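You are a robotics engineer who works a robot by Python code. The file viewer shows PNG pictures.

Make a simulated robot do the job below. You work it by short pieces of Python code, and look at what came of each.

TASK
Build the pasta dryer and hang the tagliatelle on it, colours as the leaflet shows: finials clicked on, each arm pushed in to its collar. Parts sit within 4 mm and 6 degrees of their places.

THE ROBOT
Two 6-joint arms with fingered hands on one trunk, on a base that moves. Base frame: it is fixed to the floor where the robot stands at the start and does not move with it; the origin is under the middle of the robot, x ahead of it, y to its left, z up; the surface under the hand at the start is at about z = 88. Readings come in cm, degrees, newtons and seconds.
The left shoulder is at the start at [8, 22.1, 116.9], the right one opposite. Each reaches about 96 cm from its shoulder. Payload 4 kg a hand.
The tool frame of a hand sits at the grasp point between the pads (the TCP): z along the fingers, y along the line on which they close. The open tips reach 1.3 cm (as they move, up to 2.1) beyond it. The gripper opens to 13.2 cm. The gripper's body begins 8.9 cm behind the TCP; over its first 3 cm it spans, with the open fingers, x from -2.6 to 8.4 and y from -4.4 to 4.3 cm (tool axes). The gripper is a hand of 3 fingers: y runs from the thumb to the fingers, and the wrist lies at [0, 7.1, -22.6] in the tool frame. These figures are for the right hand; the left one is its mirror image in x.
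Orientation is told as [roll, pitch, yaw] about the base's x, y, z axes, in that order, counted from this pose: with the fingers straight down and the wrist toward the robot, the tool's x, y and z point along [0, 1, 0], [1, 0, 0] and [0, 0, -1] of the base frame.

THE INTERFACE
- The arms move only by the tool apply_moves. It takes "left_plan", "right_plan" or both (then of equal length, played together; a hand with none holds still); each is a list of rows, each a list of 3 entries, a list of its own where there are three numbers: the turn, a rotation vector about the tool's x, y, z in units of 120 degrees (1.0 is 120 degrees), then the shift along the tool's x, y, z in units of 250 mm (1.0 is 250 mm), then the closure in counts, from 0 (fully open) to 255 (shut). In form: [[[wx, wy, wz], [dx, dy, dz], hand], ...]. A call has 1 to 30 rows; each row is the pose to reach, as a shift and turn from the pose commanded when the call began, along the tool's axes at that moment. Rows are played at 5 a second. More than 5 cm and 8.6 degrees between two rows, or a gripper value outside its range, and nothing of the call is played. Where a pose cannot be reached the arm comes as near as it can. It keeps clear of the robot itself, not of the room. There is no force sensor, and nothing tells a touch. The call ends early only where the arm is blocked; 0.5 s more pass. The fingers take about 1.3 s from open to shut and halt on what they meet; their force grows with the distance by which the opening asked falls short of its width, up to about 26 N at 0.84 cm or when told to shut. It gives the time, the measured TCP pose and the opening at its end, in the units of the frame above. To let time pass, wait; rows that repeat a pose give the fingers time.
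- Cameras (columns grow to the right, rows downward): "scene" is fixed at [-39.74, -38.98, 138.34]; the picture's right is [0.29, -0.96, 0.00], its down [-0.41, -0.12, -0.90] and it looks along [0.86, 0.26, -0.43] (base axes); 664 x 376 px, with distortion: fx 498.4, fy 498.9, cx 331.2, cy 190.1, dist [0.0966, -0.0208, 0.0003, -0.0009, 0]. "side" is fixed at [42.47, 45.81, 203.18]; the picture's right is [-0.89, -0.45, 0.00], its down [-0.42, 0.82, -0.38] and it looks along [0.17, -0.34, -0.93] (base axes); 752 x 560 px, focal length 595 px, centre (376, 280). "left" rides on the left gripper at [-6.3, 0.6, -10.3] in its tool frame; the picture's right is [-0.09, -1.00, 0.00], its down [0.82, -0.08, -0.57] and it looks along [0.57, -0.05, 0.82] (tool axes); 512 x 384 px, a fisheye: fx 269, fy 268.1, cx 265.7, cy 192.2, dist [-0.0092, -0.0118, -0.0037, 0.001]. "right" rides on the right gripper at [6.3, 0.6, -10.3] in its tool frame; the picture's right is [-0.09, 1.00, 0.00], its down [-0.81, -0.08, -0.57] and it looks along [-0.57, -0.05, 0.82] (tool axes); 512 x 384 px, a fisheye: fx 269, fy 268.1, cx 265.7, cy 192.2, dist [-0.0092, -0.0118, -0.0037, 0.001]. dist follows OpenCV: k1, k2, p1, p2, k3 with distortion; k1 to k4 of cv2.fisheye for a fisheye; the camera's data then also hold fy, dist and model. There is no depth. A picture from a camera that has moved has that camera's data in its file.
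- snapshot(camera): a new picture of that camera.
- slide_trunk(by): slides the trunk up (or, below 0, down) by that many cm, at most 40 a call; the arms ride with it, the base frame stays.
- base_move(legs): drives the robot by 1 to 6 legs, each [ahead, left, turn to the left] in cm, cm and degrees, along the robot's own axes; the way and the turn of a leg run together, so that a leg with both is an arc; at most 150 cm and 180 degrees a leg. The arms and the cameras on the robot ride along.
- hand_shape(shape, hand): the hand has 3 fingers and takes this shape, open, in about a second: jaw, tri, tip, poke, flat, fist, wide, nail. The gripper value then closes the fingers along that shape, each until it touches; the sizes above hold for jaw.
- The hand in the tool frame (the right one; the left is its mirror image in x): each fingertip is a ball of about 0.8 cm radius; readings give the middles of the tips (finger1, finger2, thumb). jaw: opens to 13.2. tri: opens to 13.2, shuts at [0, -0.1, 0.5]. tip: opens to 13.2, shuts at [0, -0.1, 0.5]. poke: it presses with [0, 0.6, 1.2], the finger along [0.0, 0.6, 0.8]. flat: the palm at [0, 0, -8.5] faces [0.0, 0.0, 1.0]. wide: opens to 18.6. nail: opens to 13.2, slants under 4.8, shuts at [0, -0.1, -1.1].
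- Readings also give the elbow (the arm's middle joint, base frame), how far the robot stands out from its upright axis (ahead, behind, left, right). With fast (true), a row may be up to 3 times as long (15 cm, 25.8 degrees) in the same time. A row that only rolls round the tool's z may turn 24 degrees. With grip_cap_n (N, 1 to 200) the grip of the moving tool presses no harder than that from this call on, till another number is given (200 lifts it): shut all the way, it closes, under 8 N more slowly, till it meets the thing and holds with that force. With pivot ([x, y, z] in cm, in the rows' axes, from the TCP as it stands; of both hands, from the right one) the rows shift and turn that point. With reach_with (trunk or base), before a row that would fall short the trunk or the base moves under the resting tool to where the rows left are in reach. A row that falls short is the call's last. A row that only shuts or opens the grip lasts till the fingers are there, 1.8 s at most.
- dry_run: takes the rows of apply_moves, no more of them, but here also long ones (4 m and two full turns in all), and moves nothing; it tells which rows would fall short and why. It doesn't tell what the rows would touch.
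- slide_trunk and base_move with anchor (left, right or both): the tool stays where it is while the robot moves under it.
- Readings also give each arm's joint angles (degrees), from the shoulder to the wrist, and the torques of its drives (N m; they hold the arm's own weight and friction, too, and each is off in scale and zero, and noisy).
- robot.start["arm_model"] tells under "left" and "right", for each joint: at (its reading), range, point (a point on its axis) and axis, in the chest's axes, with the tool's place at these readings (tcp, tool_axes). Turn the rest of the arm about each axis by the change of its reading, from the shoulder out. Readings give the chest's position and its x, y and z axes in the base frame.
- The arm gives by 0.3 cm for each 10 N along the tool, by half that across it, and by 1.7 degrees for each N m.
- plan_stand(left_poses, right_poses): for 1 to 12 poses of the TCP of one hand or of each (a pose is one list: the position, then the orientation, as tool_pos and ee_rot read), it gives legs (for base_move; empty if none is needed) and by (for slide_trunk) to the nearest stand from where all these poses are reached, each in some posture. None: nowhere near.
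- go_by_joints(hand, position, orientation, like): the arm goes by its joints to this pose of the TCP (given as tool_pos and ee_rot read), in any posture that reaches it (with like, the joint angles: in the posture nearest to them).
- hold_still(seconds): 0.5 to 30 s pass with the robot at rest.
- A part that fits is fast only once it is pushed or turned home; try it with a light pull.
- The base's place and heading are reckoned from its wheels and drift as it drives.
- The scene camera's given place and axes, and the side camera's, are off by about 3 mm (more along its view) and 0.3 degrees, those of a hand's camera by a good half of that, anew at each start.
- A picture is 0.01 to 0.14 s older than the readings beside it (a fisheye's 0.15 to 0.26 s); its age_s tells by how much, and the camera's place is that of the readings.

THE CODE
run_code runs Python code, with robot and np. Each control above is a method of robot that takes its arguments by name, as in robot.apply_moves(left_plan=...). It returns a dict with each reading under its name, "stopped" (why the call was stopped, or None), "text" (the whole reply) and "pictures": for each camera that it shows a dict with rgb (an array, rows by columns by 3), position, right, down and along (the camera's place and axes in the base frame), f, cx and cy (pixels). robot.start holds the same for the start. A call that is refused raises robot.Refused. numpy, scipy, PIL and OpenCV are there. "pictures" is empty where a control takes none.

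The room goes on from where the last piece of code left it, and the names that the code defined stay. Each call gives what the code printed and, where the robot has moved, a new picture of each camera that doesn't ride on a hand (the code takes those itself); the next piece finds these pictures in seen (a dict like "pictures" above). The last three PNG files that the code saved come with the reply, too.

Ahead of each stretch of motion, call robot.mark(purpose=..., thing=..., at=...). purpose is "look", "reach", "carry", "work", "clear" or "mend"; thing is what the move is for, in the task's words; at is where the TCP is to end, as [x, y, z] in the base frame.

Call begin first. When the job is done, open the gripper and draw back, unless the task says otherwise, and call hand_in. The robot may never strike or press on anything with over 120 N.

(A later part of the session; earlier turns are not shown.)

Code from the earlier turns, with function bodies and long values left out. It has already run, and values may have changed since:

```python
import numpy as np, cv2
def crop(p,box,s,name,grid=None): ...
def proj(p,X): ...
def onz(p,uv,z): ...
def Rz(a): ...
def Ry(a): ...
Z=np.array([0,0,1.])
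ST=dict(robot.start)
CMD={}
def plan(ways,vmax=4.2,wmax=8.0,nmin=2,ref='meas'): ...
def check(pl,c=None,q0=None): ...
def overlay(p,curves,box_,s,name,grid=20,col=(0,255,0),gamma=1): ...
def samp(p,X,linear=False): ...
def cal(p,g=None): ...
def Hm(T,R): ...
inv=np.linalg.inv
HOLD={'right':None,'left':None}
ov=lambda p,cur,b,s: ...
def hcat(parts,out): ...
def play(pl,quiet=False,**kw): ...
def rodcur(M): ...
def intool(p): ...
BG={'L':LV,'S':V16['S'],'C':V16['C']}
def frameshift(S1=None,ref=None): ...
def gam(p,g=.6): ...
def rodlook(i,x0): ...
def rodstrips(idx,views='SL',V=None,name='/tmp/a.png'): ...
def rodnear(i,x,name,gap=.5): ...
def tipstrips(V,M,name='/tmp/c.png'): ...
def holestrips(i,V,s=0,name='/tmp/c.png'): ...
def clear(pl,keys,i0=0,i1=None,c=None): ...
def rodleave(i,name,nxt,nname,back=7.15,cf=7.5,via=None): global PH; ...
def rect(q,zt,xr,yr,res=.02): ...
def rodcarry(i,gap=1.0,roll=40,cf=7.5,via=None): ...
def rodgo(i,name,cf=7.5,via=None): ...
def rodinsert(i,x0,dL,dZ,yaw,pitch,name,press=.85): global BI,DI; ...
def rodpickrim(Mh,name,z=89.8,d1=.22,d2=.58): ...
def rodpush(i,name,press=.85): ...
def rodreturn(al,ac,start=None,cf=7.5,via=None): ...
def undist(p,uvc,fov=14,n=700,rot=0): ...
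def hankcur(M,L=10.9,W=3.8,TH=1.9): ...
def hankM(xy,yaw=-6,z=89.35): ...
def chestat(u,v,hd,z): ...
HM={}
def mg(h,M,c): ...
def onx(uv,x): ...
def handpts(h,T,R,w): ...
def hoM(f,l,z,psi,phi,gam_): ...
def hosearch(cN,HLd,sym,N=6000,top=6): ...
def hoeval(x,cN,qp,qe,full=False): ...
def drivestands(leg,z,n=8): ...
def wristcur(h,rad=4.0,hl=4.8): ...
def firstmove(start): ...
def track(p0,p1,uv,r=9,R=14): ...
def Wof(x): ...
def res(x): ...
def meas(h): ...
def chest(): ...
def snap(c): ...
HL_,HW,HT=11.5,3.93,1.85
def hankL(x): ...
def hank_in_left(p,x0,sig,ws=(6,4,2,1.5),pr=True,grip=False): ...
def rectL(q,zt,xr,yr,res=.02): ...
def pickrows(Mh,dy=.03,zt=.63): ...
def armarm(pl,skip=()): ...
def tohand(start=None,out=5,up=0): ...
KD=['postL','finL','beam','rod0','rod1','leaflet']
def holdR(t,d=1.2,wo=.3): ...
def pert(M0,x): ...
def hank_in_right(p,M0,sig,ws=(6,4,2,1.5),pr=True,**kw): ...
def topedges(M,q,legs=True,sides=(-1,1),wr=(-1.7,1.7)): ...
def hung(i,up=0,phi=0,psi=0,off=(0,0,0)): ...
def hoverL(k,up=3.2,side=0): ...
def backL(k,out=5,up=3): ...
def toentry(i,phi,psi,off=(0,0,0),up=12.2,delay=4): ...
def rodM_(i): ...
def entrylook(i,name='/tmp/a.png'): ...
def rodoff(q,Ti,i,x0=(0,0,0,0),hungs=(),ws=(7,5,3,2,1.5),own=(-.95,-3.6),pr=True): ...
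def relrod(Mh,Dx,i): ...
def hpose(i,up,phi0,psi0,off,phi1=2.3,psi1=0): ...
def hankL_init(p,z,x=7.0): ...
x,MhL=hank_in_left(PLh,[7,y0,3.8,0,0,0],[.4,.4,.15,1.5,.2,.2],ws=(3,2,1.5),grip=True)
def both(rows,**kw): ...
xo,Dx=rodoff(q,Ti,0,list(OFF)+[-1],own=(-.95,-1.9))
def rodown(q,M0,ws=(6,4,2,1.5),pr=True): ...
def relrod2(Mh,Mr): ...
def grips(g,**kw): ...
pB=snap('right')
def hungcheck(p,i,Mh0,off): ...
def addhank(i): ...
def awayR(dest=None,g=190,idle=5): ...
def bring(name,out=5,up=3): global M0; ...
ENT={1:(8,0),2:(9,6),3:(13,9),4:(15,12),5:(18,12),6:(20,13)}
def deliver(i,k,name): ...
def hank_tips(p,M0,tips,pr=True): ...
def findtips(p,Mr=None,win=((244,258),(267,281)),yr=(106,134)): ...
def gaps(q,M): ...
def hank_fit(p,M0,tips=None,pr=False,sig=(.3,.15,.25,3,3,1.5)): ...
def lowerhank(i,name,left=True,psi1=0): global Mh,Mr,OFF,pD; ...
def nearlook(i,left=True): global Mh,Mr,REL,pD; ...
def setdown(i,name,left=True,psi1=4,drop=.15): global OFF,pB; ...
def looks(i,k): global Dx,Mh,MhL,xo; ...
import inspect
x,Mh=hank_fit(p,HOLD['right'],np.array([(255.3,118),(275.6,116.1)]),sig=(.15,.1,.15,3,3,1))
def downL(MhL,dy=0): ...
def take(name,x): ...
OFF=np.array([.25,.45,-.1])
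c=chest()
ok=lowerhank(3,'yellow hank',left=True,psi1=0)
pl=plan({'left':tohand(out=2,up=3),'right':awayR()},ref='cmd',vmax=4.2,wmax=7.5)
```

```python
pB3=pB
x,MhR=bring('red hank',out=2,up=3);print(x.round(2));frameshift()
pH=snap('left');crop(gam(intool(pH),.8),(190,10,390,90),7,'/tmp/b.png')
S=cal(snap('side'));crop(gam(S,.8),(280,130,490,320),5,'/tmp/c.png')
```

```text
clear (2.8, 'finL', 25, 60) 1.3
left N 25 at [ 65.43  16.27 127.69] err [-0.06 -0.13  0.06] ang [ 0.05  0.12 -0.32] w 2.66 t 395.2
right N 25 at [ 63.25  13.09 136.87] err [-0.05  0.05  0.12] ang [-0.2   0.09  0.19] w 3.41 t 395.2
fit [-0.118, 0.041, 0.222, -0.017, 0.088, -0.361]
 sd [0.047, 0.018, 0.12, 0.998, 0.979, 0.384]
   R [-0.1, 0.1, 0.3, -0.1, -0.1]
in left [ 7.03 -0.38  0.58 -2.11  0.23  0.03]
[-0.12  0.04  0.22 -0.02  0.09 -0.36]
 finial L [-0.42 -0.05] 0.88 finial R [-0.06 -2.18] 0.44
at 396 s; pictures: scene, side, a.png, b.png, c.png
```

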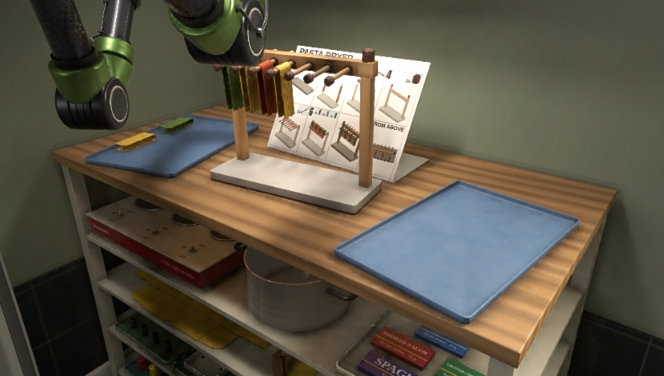

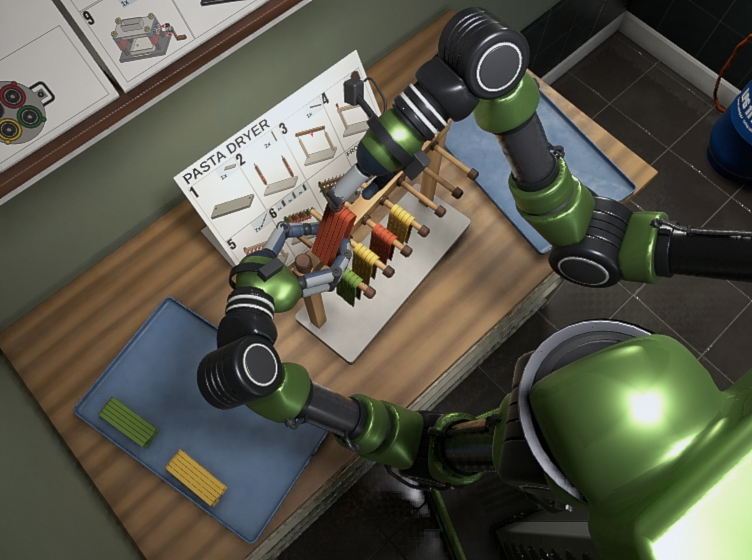

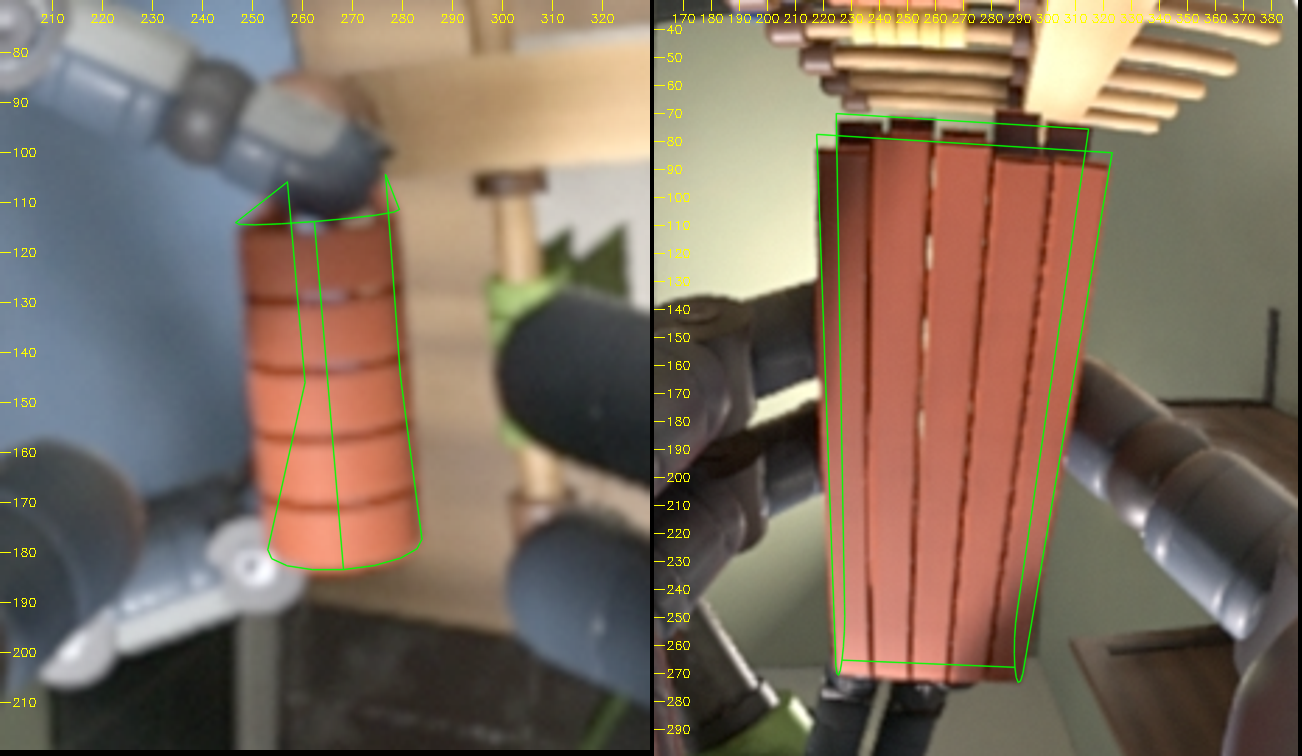

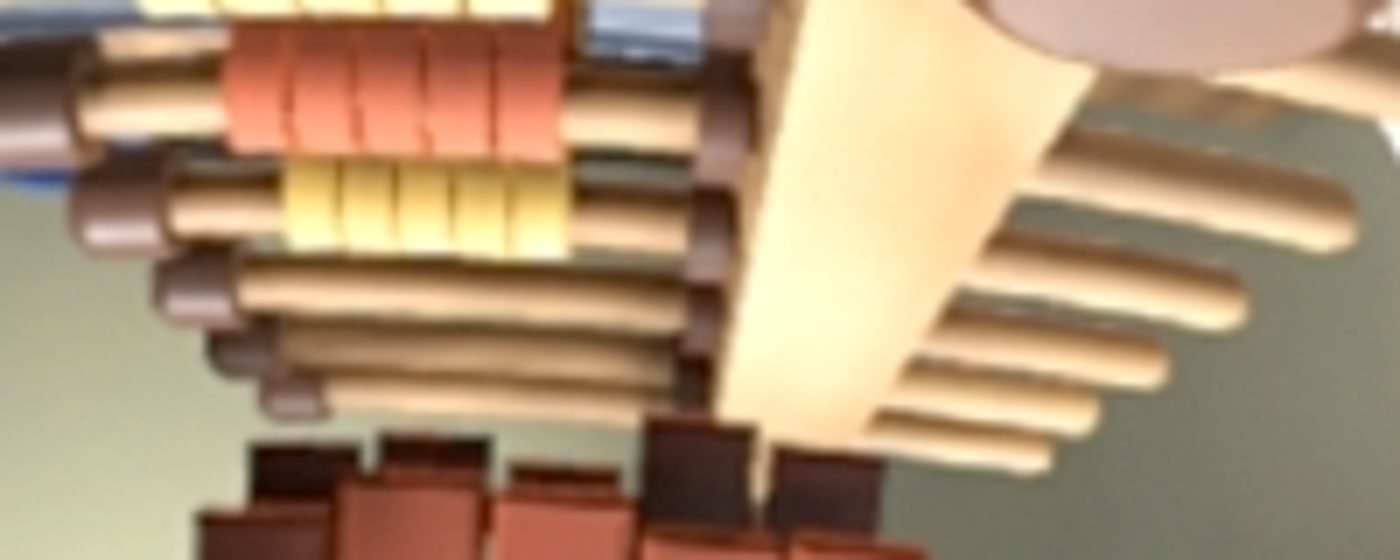

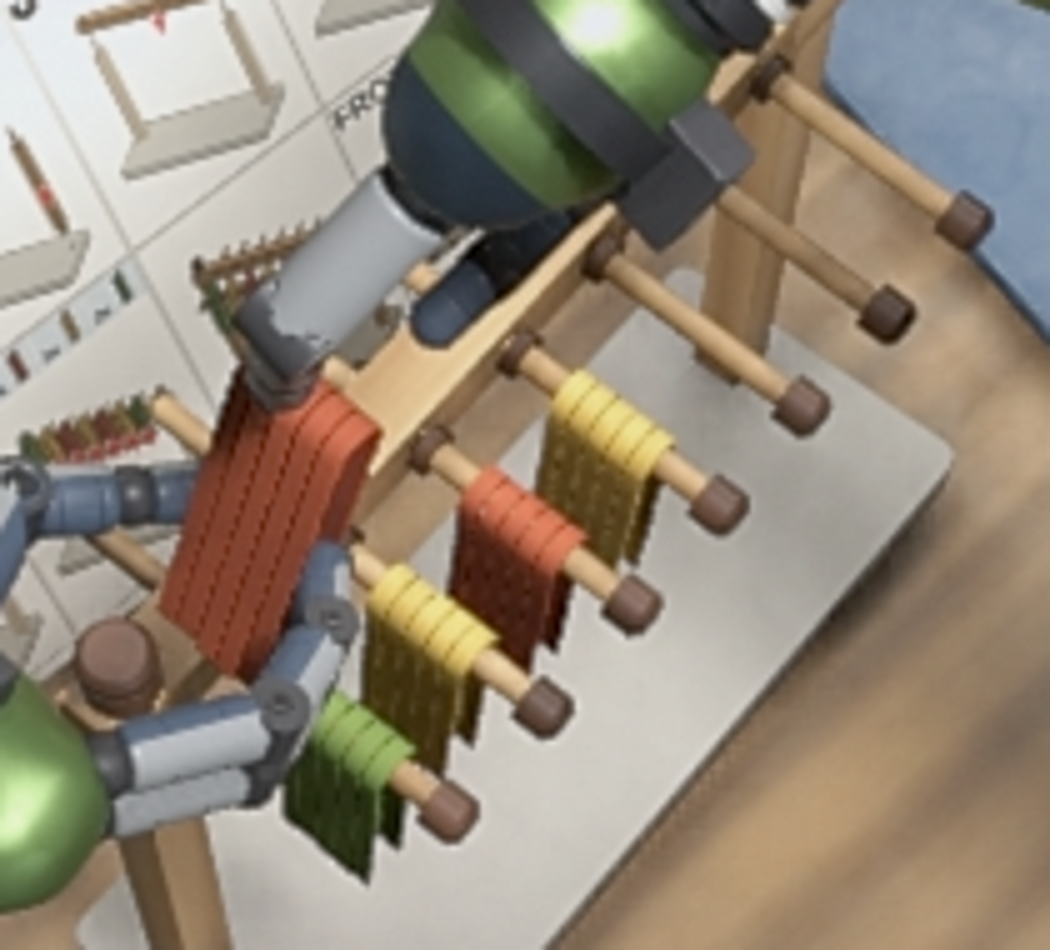

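```python
xR2=x.copy()
S=cal(snap('side'))
def trayfit(S,M0_,ws=(5,3,2,1.5)):
    def Mx(x): 
        return M0_@Hm(np.array([x[0],0,x[1]-5.5]),Ry(x[2]))@Hm(np.array([0,0,5.5]),np.eye(3))
    def model(x,k):
        M=Mx(x);P=lambda w,n,a:M[:3,:3]@[w,n,a]+M[:3,3];nn=np.sign(M[2,1])*HT/2;o=[]
        for w in(-HW*.3,-HW*.1,HW*.1,HW*.3): pass
        o.append(np.linspace(P(HW/2,nn,-1.2),P(HW/2,nn,-10.5),10));o.append(np.linspace(P(-HW/2,nn,-1.2),P(-HW/2,nn,-10.5),10))
        return o
    return Mx,model
print(HM['Y2'].round(2),HM['G2'].round(2))
for k,M in(('Y2',HM['Y2']),):
    Mx,model=trayfit(S,M)
    best_=None
    sat=lambda c:(c[:,0]+c[:,1])/2-c[:,2]
    import scipy.optimize as so
    def score(x):
        M_=Mx(x);P=lambda w,n,a:M_[:3,:3]@[w,n,a]+M_[:3,3];nn=np.sign(M_[2,1])*HT/2
        s=0
        for w in(-HW*.3,-HW*.1,HW*.1,HW*.3):
            for d,kk in((0,-2),(.3,1),(-.3,1)):
                s+=kk*samp(S,np.array([P(w+d,nn,a) for a in np.linspace(-1.5,-10,12)])).astype(float).sum()
        for sg in(-1,1):
            for d,kk in((.35,-1),(-.35,1)):
                s+=3*kk*sat(samp(S,np.array([P(sg*(HW/2+d),nn,a) for a in np.linspace(-1.5,-10,12)])).astype(float)).sum()
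        return s
    g=[(score([w,0,r]),w,r) for w in np.arange(-1.5,1.5,.05) for r in np.arange(-5,5,.5)]
    print(sorted(g)[-3:]);_,w,r=max(g)
    MY=Mx([w,0,r])
    u=proj(S,MY[:3,3]);overlay(gam(S,.8),hankcur(MY,HL_,HW,HT),(150,435,245,520),10,'/tmp/a.png')
```

```text
[[ 0.1   0.    1.   80.56]
 [ 1.    0.   -0.1  52.8 ]
 [ 0.    1.    0.   89.32]
 [ 0.    0.    0.    1.  ]] [[ 0.1   0.    0.99 97.68]
 [ 0.99  0.   -0.1  51.12]
 [ 0.    1.    0.   89.32]
 [ 0.    0.    0.    1.  ]]
[(np.float64(13690.240737096334), np.float64(0.800000000000002), np.float64(-3.5)), (np.float64(13760.056058902832), np.float64(0.800000000000002), np.float64(-2.5)), (np.float64(13946.658324844531), np.float64(0.800000000000002), np.float64(-3.0))]
at 396 s; pictures: a.png
```

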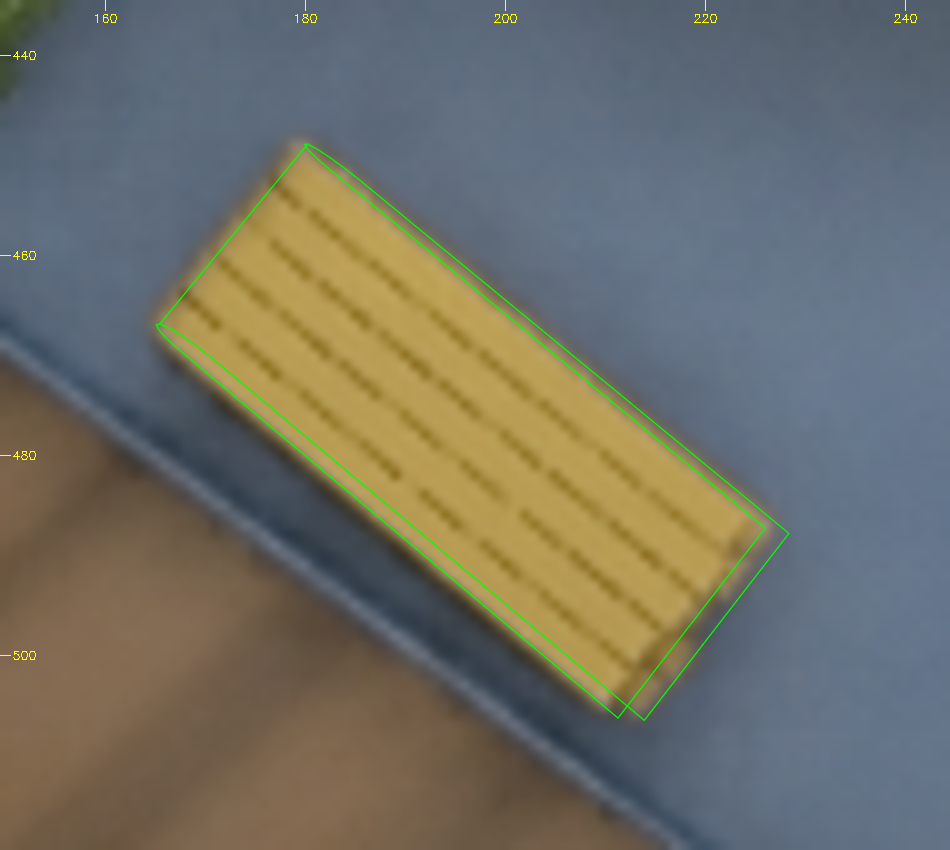

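```python
HM0=dict(HM);HM['Y2']=MY
x=take('red hank',xR2)
OFF=np.array([-.1,.35,-.1])
pl=plan({'right':toentry(4,*ENT[4],off=OFF),'left':backL('Y2')},ref='cmd',vmax=4.2,wmax=7.5);check(pl)
```

```text
right N 5 at [ 64.49  14.15 133.33] err [-0.05  0.07  0.06] ang [-0.2   0.09  0.19] w 3.41 t 396.9
right w 1.83 [[1.11, 1.68, 0.57], [-1.18, 1.69, 0.59], [0.07, -1.65, 0.45]] [ 64.48  14.16 133.33]
left w 4.89 [[-1.24, 3.12, 0.44], [1.16, 3.23, 0.5], [0.06, -3.41, 0.42]] [ 65.44  16.28 127.7 ]
hank [ 0.09  0.08  0.07 -0.   -0.   -0.82] 8 gap res 1.1 tip res None
right N 23 margin 7 maxdq 4 min|q6| 95 qend [ -28.   32.    0.  117.   53. -106.  117.] {'postL': (3.4, 10, 60), 'beam': (2.9, 23, 60), 'finL': (2.9, 10, 60), 'rod0': (5.0, 12, 56), 'rod1': (4.6, 14, 56), 'rod2': (4.0, 16, 56), 'rod3': (2.8, 23, 56), 'rod4': (-0.3, 23, 56), 'rod5': (2.6, 22, 56), 'hank0': (5.3, 12, 56), 'hank1': (4.9, 14, 56), 'hank2': (4.3, 16, 56), 'hank3': (2.9, 23, 56)}
left N 23 margin 18 maxdq 7 min|q6| 81 qend [  63.   12.    0.   90.  -34.  -81. -121.] {'table': (3.8, 23, 0), 'pasta': (1.6, 23, 0)}
 arm-arm 0.5 0
at 399 s; pictures: scene, side, c.png
```

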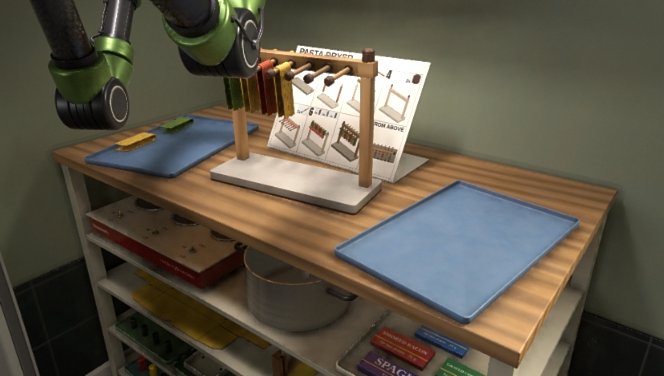

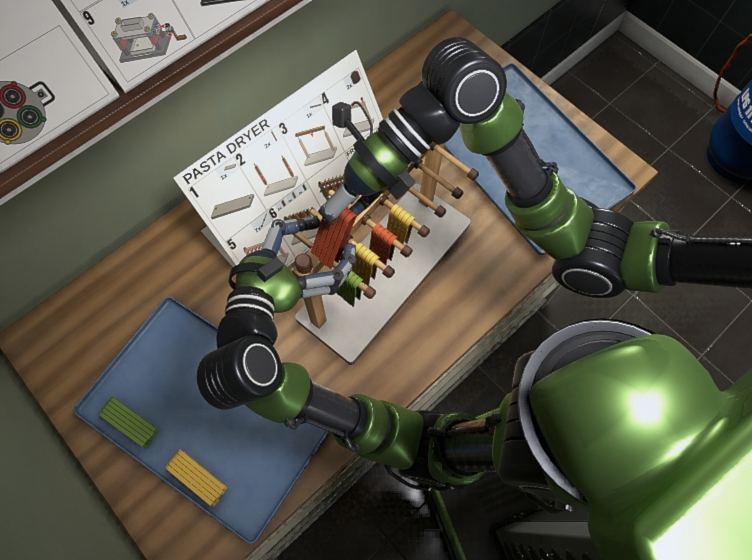

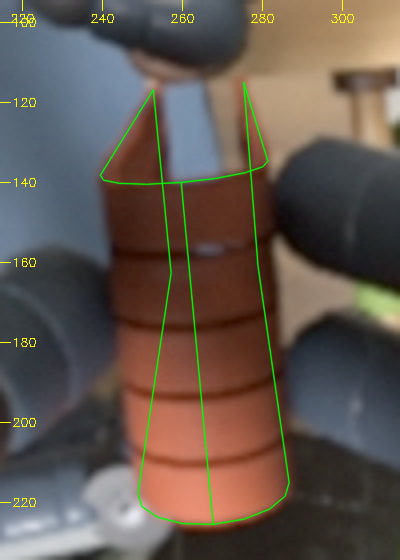

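```python
def looks(i,k):
    global Mh,Dx,MhL,xo,pE
    pE=p=snap('right');q=intool(p);Ti=inv(Hm(*CMD['right']))
    xo,Dx=rodoff(q,Ti,i,list(OFF)+[0],ws=(5,3,2,1.5),own=(-.95,-3.0));tp=findtips(p,Dx@rodM_(i));print('tips',tp.round(1).tolist())
    x,Mh=hank_fit(p,HOLD['right'],tp,sig=(.15,.1,.15,3,3,1));o=relrod(Mh,Dx,i)
    hcat([ov(gam(q,.7),hankcur(Mh,11.3,HW,HT)+sum([rodcur(Dx@rodM_(j)) for j in range(max(0,i-1),min(7,i+2))],[]),(195,55,335,175),5),(crop,gam(q,.7),(230,80,300,160),8)],'/tmp/a.png')
    if k:
        pL=snap('left');y0=hankL_init(pL,3.8);x,MhL=hank_in_left(pL,[7.1,y0,3.8,0,0,0],[.4,.4,.15,1.5,.2,.2],ws=(3,2,1.5),grip=True)
        overlay(gam(intool(pL),.8),hankcur(MhL,HL_,HW,HT),(130,10,420,300),3,'/tmp/b.png')
    return o
o=deliver(4,'Y2','red hank');frameshift()
```

```text
right N 23 margin 7 maxdq 4 min|q6| 95 qend [ -28.   32.    0.  117.   53. -106.  117.] {'postL': (3.4, 10, 60), 'beam': (2.9, 23, 60), 'finL': (2.9, 10, 60), 'rod0': (5.0, 12, 56), 'rod1': (4.6, 14, 56), 'rod2': (4.0, 16, 56), 'rod3': (2.8, 23, 56), 'rod4': (-0.3, 23, 56), 'rod5': (2.6, 22, 56), 'hank0': (5.3, 12, 56), 'hank1': (4.9, 14, 56), 'hank2': (4.3, 16, 56), 'hank3': (2.9, 23, 56)}
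left N 23 margin 18 maxdq 7 min|q6| 81 qend [  63.   12.    0.   90.  -34.  -81. -121.] {'table': (3.8, 23, 0), 'pasta': (1.6, 23, 0)}
 arm-arm 0.5 0
clear (2.9, 'hank3', 23, 56)
right N 23 at [ 56.12  -3.74 128.14] err [-0.07  0.01  0.11] ang [0.32 0.02 0.18] w 1.84 t 404.5
left N 23 at [73.93 54.5  93.28] err [0.04 0.06 0.16] ang [ 0.08 -0.11 -0.2 ] w 4.42 t 404.5
fit [-0.386, 0.291, 0.015, -0.536]
 sd [0.025, 0.019, 0.073, 0.212]
   R [0.0, -0.3, 0.0, 0.1, 1.0, -0.0, 0.1, -0.3, 0.1, -0.4, -0.2]
tips [[252.9, 116.4], [274.6, 114.9]]
hank [-0.02 -0.01 -0.07  0.04 -0.55  0.69] 8 gap res 0.3 tip res [ 0.  -0.1]
rod at the far / near edge: along, (n,a) [(np.float64(-1.84), [-0.07, -13.21]), (np.float64(-5.88), [-0.01, -12.29])]
fit [7.242, -0.297, 4.012, -0.444, -0.005, -0.006]
 sd [0.053, 0.015, 0.05, 0.105, 0.192, 0.198]
   L [-0.1, 0.0, 0.1, -0.0, -0.0]
 finial L [-0.43 -0.01] 0.94 finial R [-0.47 -0.02] 0.92
at 405 s; pictures: scene, side, a.png, b.png
```

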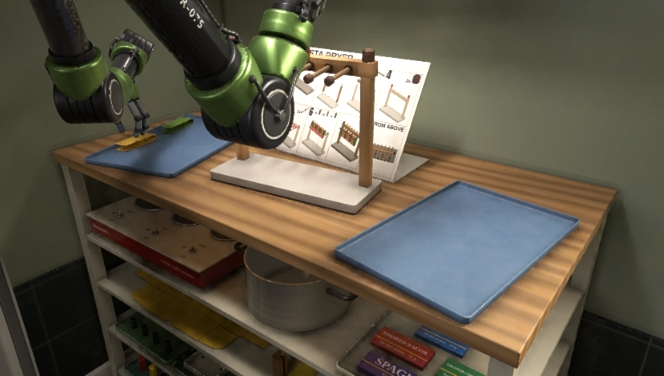

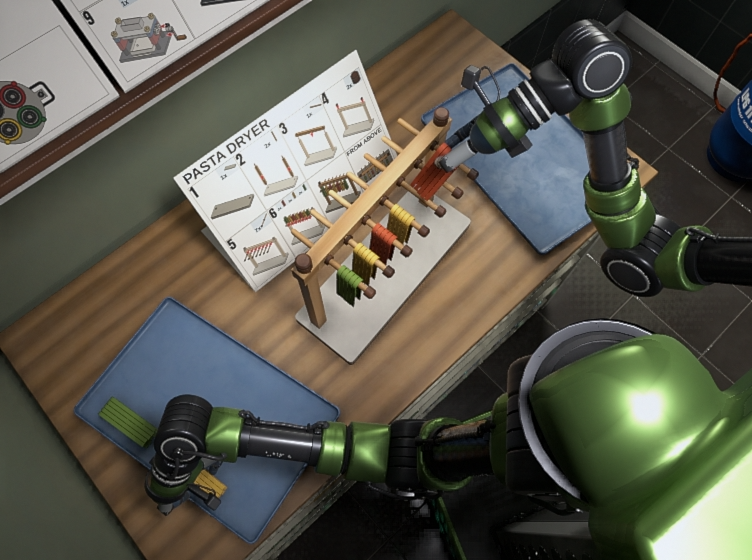

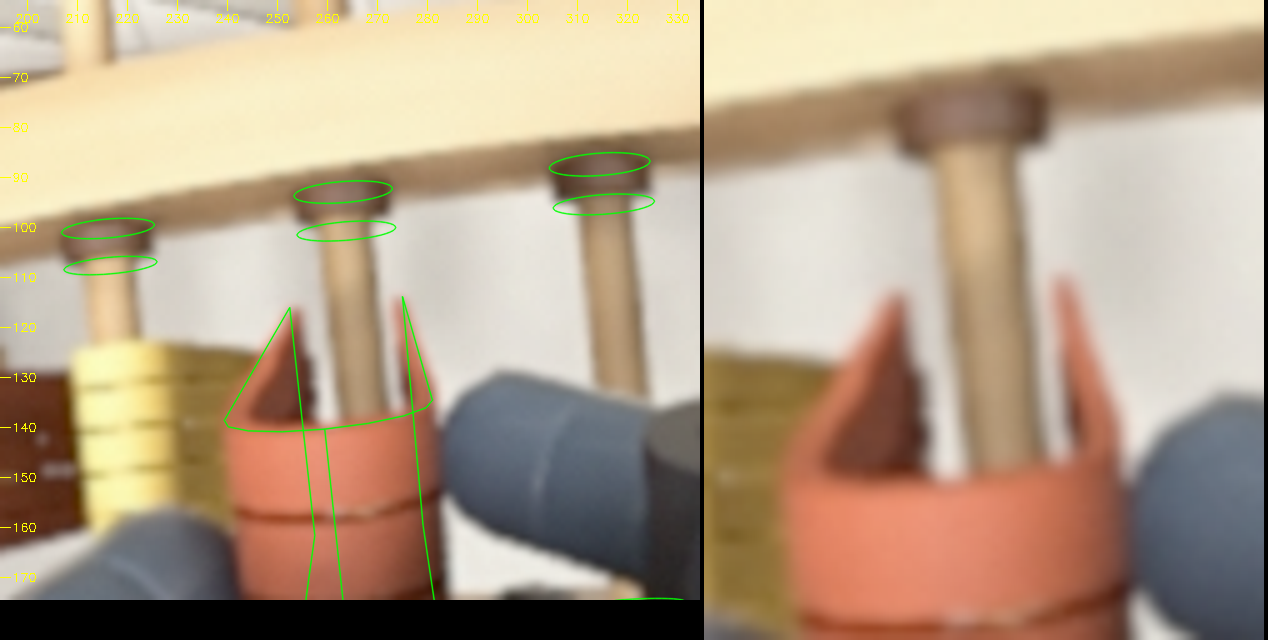

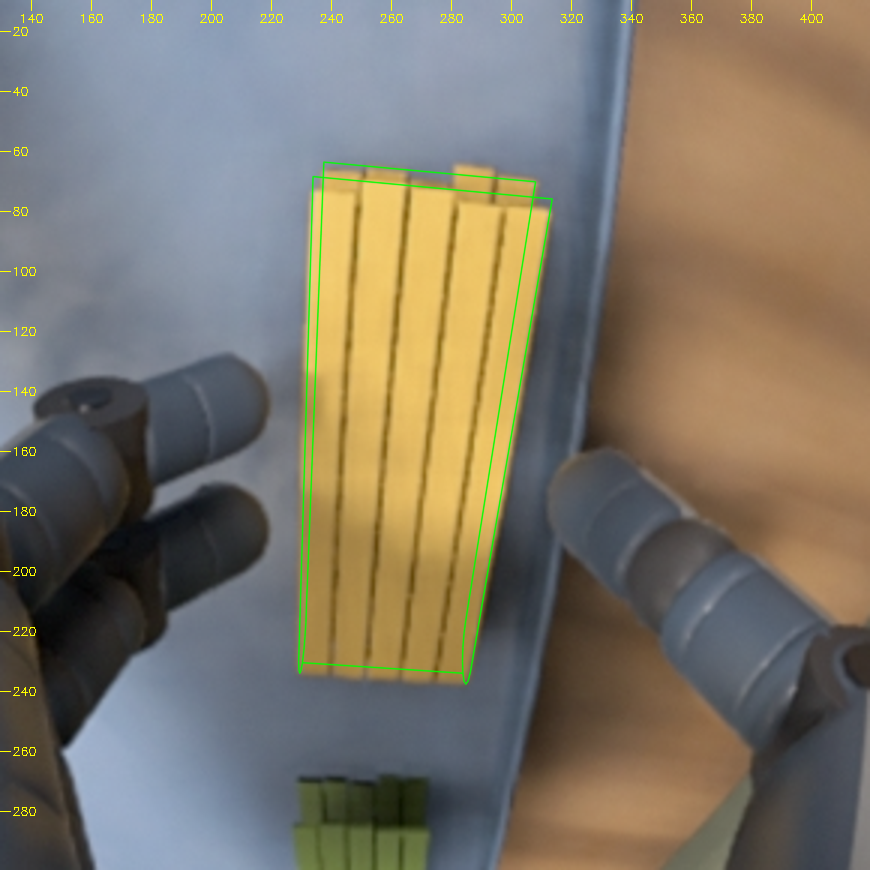

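```python
import os,glob
print(sorted((os.path.getmtime(f),f) for f in glob.glob('/tmp/*.png'))[:60])
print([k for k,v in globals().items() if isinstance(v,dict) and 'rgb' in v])
print(BG.keys())
S=cal(snap('side'));C=cal(snap('scene'))
hcat([(crop,gam(S,.8),(290,290,350,350),10),(crop,gam(C,.8),(335,155,395,215),10)],'/tmp/a.png')
crop(S,(170,45,420,300),5,'/tmp/b.png')
```

```text
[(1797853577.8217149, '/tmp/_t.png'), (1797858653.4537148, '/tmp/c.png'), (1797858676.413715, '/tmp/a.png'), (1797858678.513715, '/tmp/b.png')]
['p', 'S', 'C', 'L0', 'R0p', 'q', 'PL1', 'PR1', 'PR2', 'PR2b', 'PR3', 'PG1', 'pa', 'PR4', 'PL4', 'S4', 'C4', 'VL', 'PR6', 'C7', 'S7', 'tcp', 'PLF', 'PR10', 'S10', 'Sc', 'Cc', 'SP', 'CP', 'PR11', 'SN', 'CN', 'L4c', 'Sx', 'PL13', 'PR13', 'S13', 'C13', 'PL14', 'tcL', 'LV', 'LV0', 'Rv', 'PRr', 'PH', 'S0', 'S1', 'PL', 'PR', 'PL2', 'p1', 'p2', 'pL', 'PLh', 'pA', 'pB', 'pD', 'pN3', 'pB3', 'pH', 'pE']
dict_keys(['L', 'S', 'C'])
at 405 s; pictures: a.png, b.png
```

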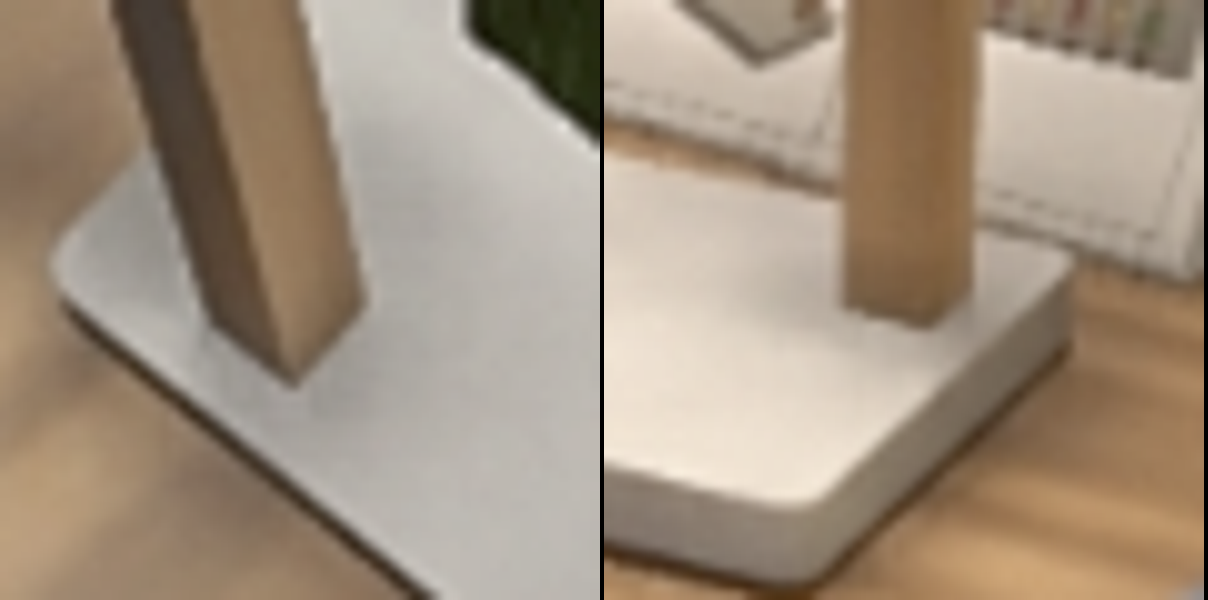

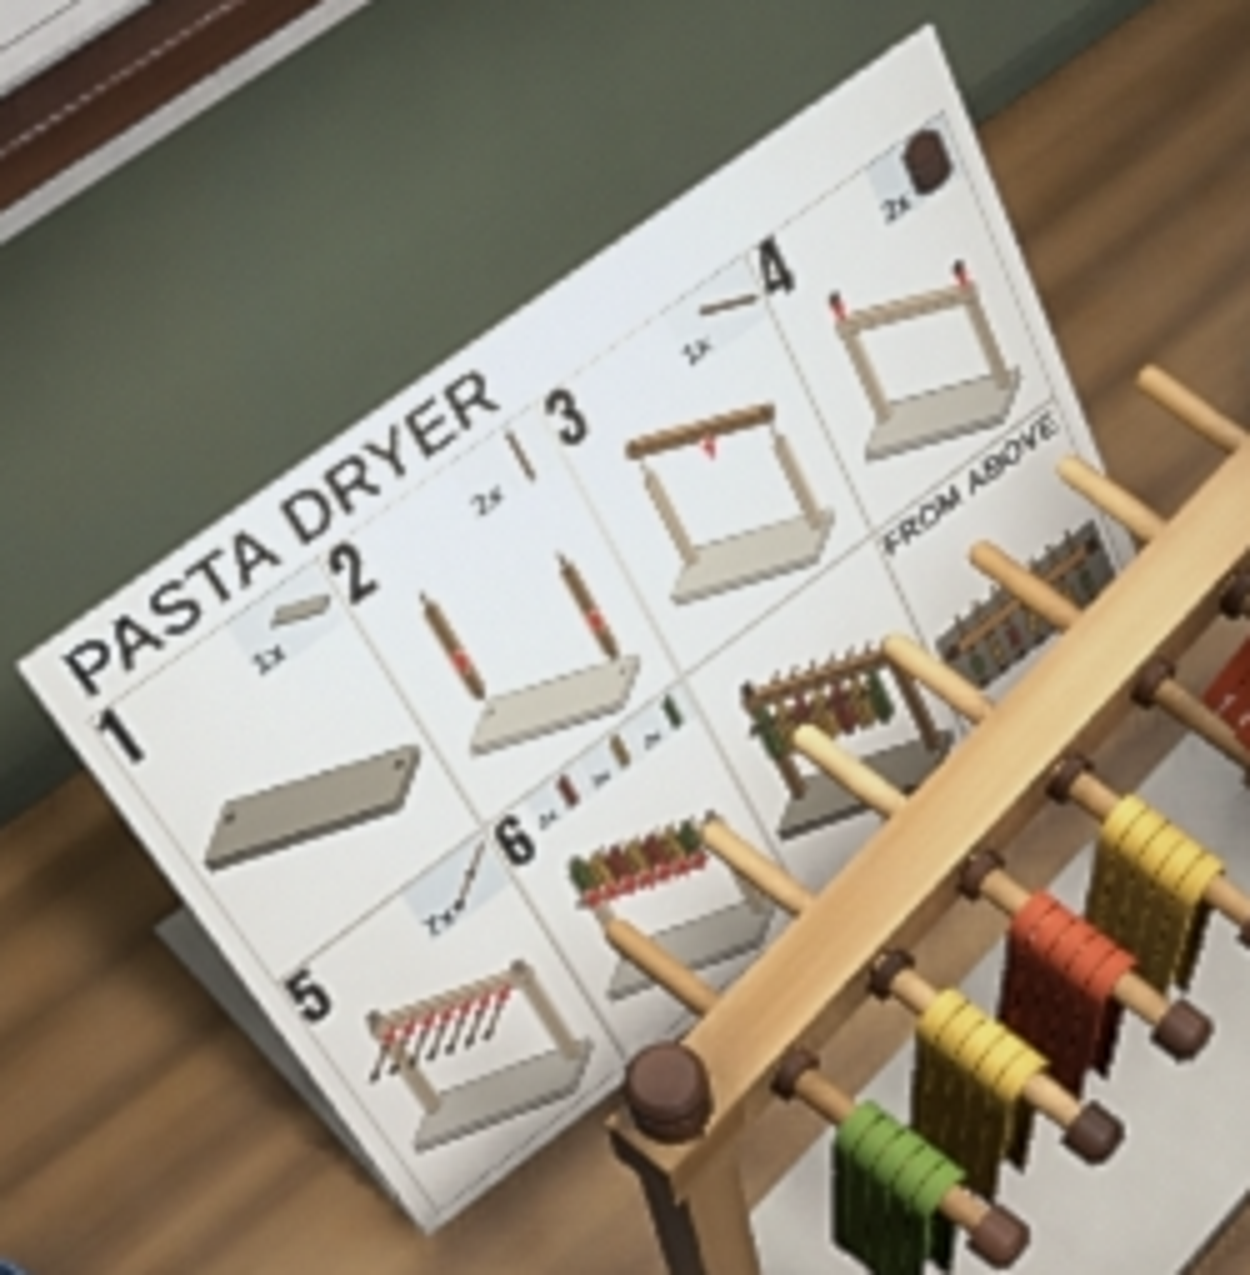

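```python
pL=snap('left');q=intool(pL)
cur=[]
for y in(-3.5,-4.0):
    cur.append(np.linspace([-4,y,3.6],[6,y,3.6],10))
overlay(gam(q,.8),cur,(270,60,360,260),6,'/tmp/b.png')
for u in[(331,60),(327,110),(323,150),(310,225),(303,260)]:
    print(u,onz(q,np.array(u,float),3.6).round(2))
print(ST['left_fingertips'],MhL.round(2))
```

```text
(331, 60) [-5.19 -3.04  3.6 ]
(327, 110) [-2.42 -3.31  3.6 ]
(323, 150) [ 0.02 -3.56  3.6 ]
(310, 225) [ 5.83 -3.9   3.6 ]
(303, 260) [ 9.6  -4.13  3.6 ]
[[-1.26, 3.04, 0.5], [1.16, 2.96, 0.56], [0.02, -3.08, 0.42]] [[-0.01  0.    1.    7.24]
 [-1.   -0.   -0.01 -0.3 ]
 [ 0.   -1.    0.    4.01]
 [ 0.    0.    0.    1.  ]]
at 405 s; pictures: b.png
```

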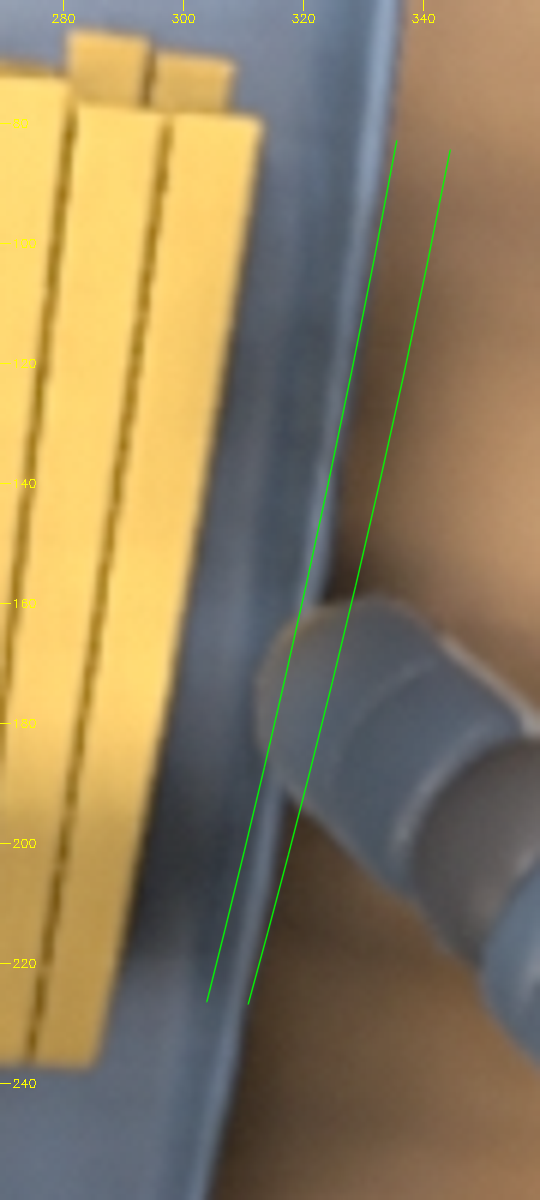

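```python
downL0=downL
def downLY(MhL,dy=0):
    Tg,R=pickrows(MhL,dy=0,zt=.6);d=CMD['left'][0][2]-Tg[2]
    return [(Tg+z_*Z+s*R[:,1],R@Rz(r)) for z_,s,r in zip((d-.6,2.0,1.3,1.0,.8,.45,0),(.05,.15,.3,.6,1.05,1.45,1.72),(0,0,0,-.5,-2,-3.5,-5))]
downL=downLY
ok=lowerhank(4,'red hank',left=True,psi1=0);print(ok,REL)
downL=downL0
```

```text
right N 5 at [ 57.13  -3.12 126.07] err [-0.02  0.04 -0.04] ang [-0.21  0.09 -0.08] w 1.84 t 406.4
tips moved [-0.1  0.5] rod [-0.35  0.34 -0.05 -0.23]
rod at the far / near edge: along, (n,a) [(np.float64(-2.16), [0.04, -10.96]), (np.float64(-6.16), [0.03, -10.24])]
right N 7 at [ 59.46  -2.09 117.37] err [-0.05 -0.08 -0.02] ang [ 0.05  0.08 -0.02] w 1.84 t 409.0
left N 7 at [73.97 52.96 89.8 ] err [0.07 0.02 0.09] ang [ 0.01  0.1  -0.3 ] w 4.4 t 409.0
hank [ 0.03  0.01  0.05 -0.08 -0.04 -0.49] 8 gap res 0.2 tip res None
fit [0.163, -0.076, 0.089, 0.156, -1.233]
 sd [0.012, 0.007, 0.06, 0.11, 0.66]
   R [-0.0, 0.1, 0.1, -0.1, 0.2, -0.2, 0.1, 0.2, 0.0, -1.3, 0.2]
hank centre is 4.40 from the collar face; rod n -0.03 a -1.75; yaw 0.7 pitch 0.2
left [ 7.1  -0.75  0.59 -0.38  0.06 -0.  ]
True (np.float64(4.4013618563604755), np.float64(-0.03170436607001186), np.float64(-1.7540790370060506))
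at 409 s; pictures: scene, side, c.png, a.png, b.png
```

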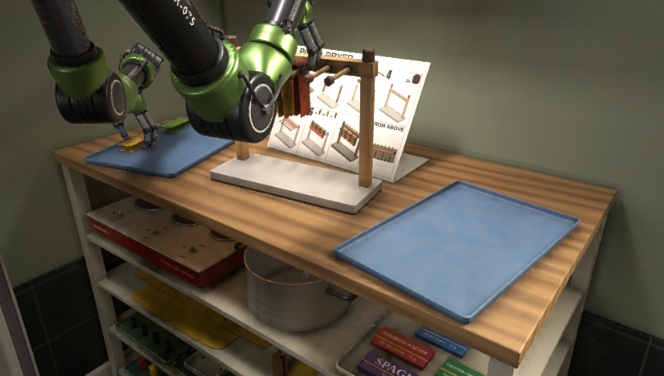

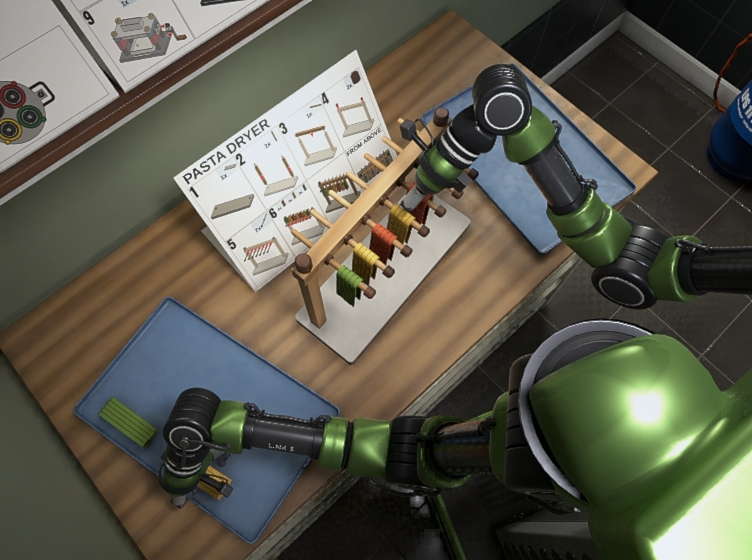

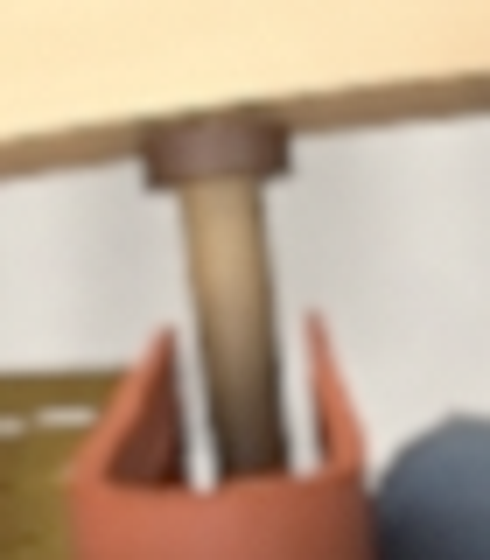

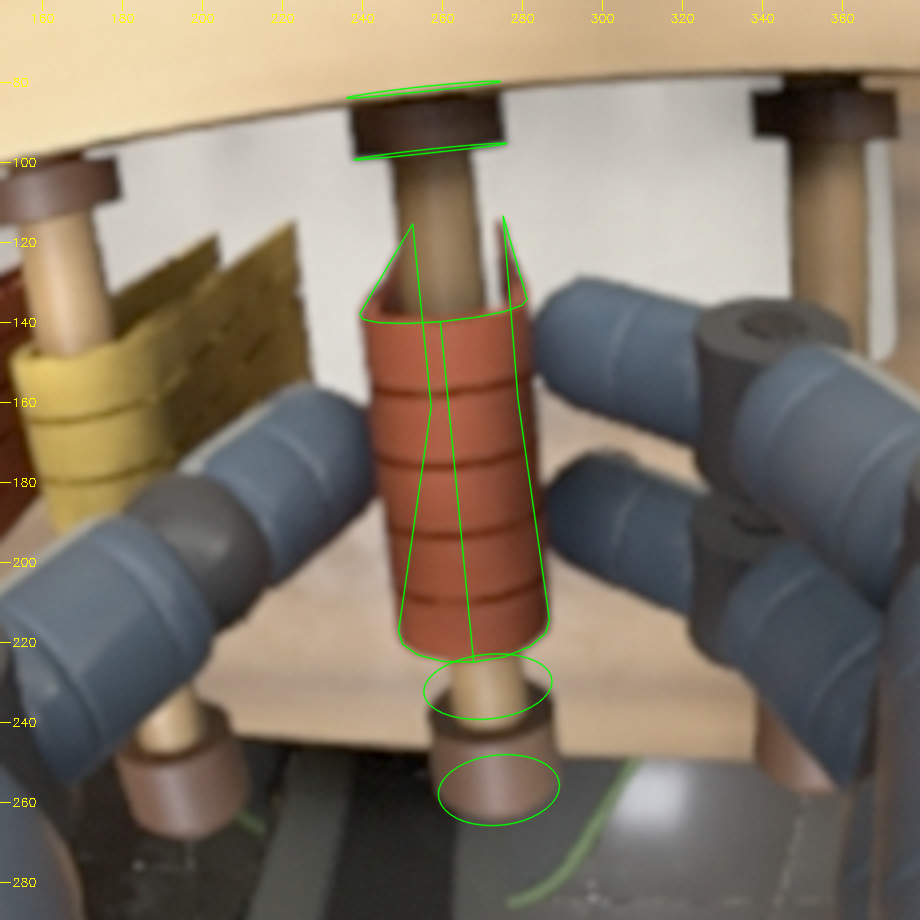

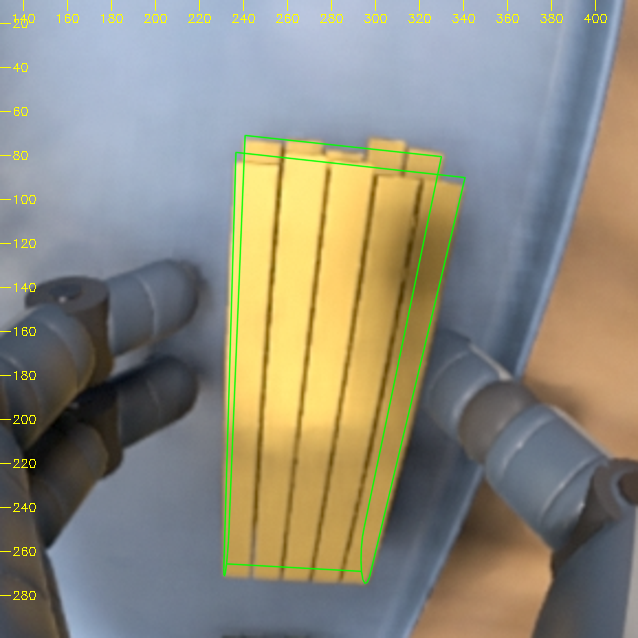

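```python
LEFTNAME='yellow hank'
pN4=pD
setdown(4,'red hank',left=True,psi1=3)
print(HOLD['left'].round(2),ST['left_width'])
for out in(2,5):
    pl=plan({'left':tohand(out=out,up=3),'right':awayR()},ref='cmd',vmax=4.2,wmax=7.5)
    print(clear({'left':pl['left']},KD,0),min(armarm(pl)));check(pl)
crop(gam(intool(pB),.7),(130,60,400,130),5,'/tmp/c.png')
```

```text
uf -0.02 OFF [-0.12  0.29 -0.15]
right N 3 at [ 59.64  -1.96 116.53] err [-0.09  0.11  0.07] ang [-0.11 -0.15 -0.14] w 1.84 t 409.7
right N 2 at [ 59.65  -2.06 116.5 ] err [-0.05  0.14  0.05] ang [-0.11 -0.15 -0.14] w 2.17 t 410.7
left w 2.87 [[-1.21, 2.31, 0.56], [1.18, 2.26, 0.54], [-0.01, -2.43, 0.39]] [74.03 52.94 89.78]
hank [-0.11  0.05  0.17 -0.01 -0.03 -5.81] 6 gap res 1.5 tip res None
hank centre is 4.34 from the collar face; rod n -0.27 a -0.87; yaw 6.0 pitch 1.8
 finial L [-0.62 -0.1 ] 0.92 finial R [-0.44 -0.16] 0.82
left [ 7.07 -0.36  0.53 -1.29  0.06  0.05]
[[-0.02  0.    1.    7.07]
 [-1.    0.   -0.02 -0.21]
 [ 0.   -1.    0.    0.6 ]
 [ 0.    0.    0.    1.  ]] 2.87
(2.8, 'finL', 24, 60) 1.3
left N 24 margin 17 maxdq 7 min|q6| 80 qend [  55.    8.    0.  130.   72.  -91. -147.] {'table': (0.1, 0, 53), 'postL': (3.3, 24, 60), 'beam': (4.9, 24, 60), 'finL': (2.8, 24, 60), 'rod0': (5.3, 24, 56), 'pasta': (-2.1, 0, 53), 'hank0': (5.7, 24, 56)}
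right N 24 margin 5 maxdq 3 min|q6| 99 qend [-45.  51.   0.  97.  50. -99. 134.] {'beam': (2.0, 0, 0), 'rod2': (3.8, 0, 35), 'rod3': (-0.2, 0, 5), 'rod4': (0.2, 1, 1), 'rod5': (-0.5, 0, 4), 'rod6': (3.0, 0, 7), 'hank2': (3.9, 0, 35), 'hank3': (-0.1, 0, 5), 'hank4': (0.2, 2, 1)}
 arm-arm 1.3 22
(2.8, 'finL', 24, 60) 1.2
left N 24 margin 17 maxdq 7 min|q6| 80 qend [  55.    8.    0.  130.   72.  -91. -147.] {'table': (0.1, 0, 53), 'postL': (3.3, 24, 60), 'beam': (4.9, 24, 60), 'finL': (2.8, 24, 60), 'rod0': (5.3, 24, 56), 'pasta': (-2.1, 0, 53), 'hank0': (5.7, 24, 56)}
right N 24 margin 5 maxdq 3 min|q6| 99 qend [-45.  51.   0.  97.  50. -99. 134.] {'beam': (2.0, 0, 0), 'rod2': (3.8, 0, 35), 'rod3': (-0.2, 0, 5), 'rod4': (0.2, 1, 1), 'rod5': (-0.5, 0, 4), 'rod6': (3.0, 0, 7), 'hank2': (3.9, 0, 35), 'hank3': (-0.1, 0, 5), 'hank4': (0.2, 2, 1)}
 arm-arm 1.2 22
at 415 s; pictures: scene, side, a.png, b.png, c.png
```

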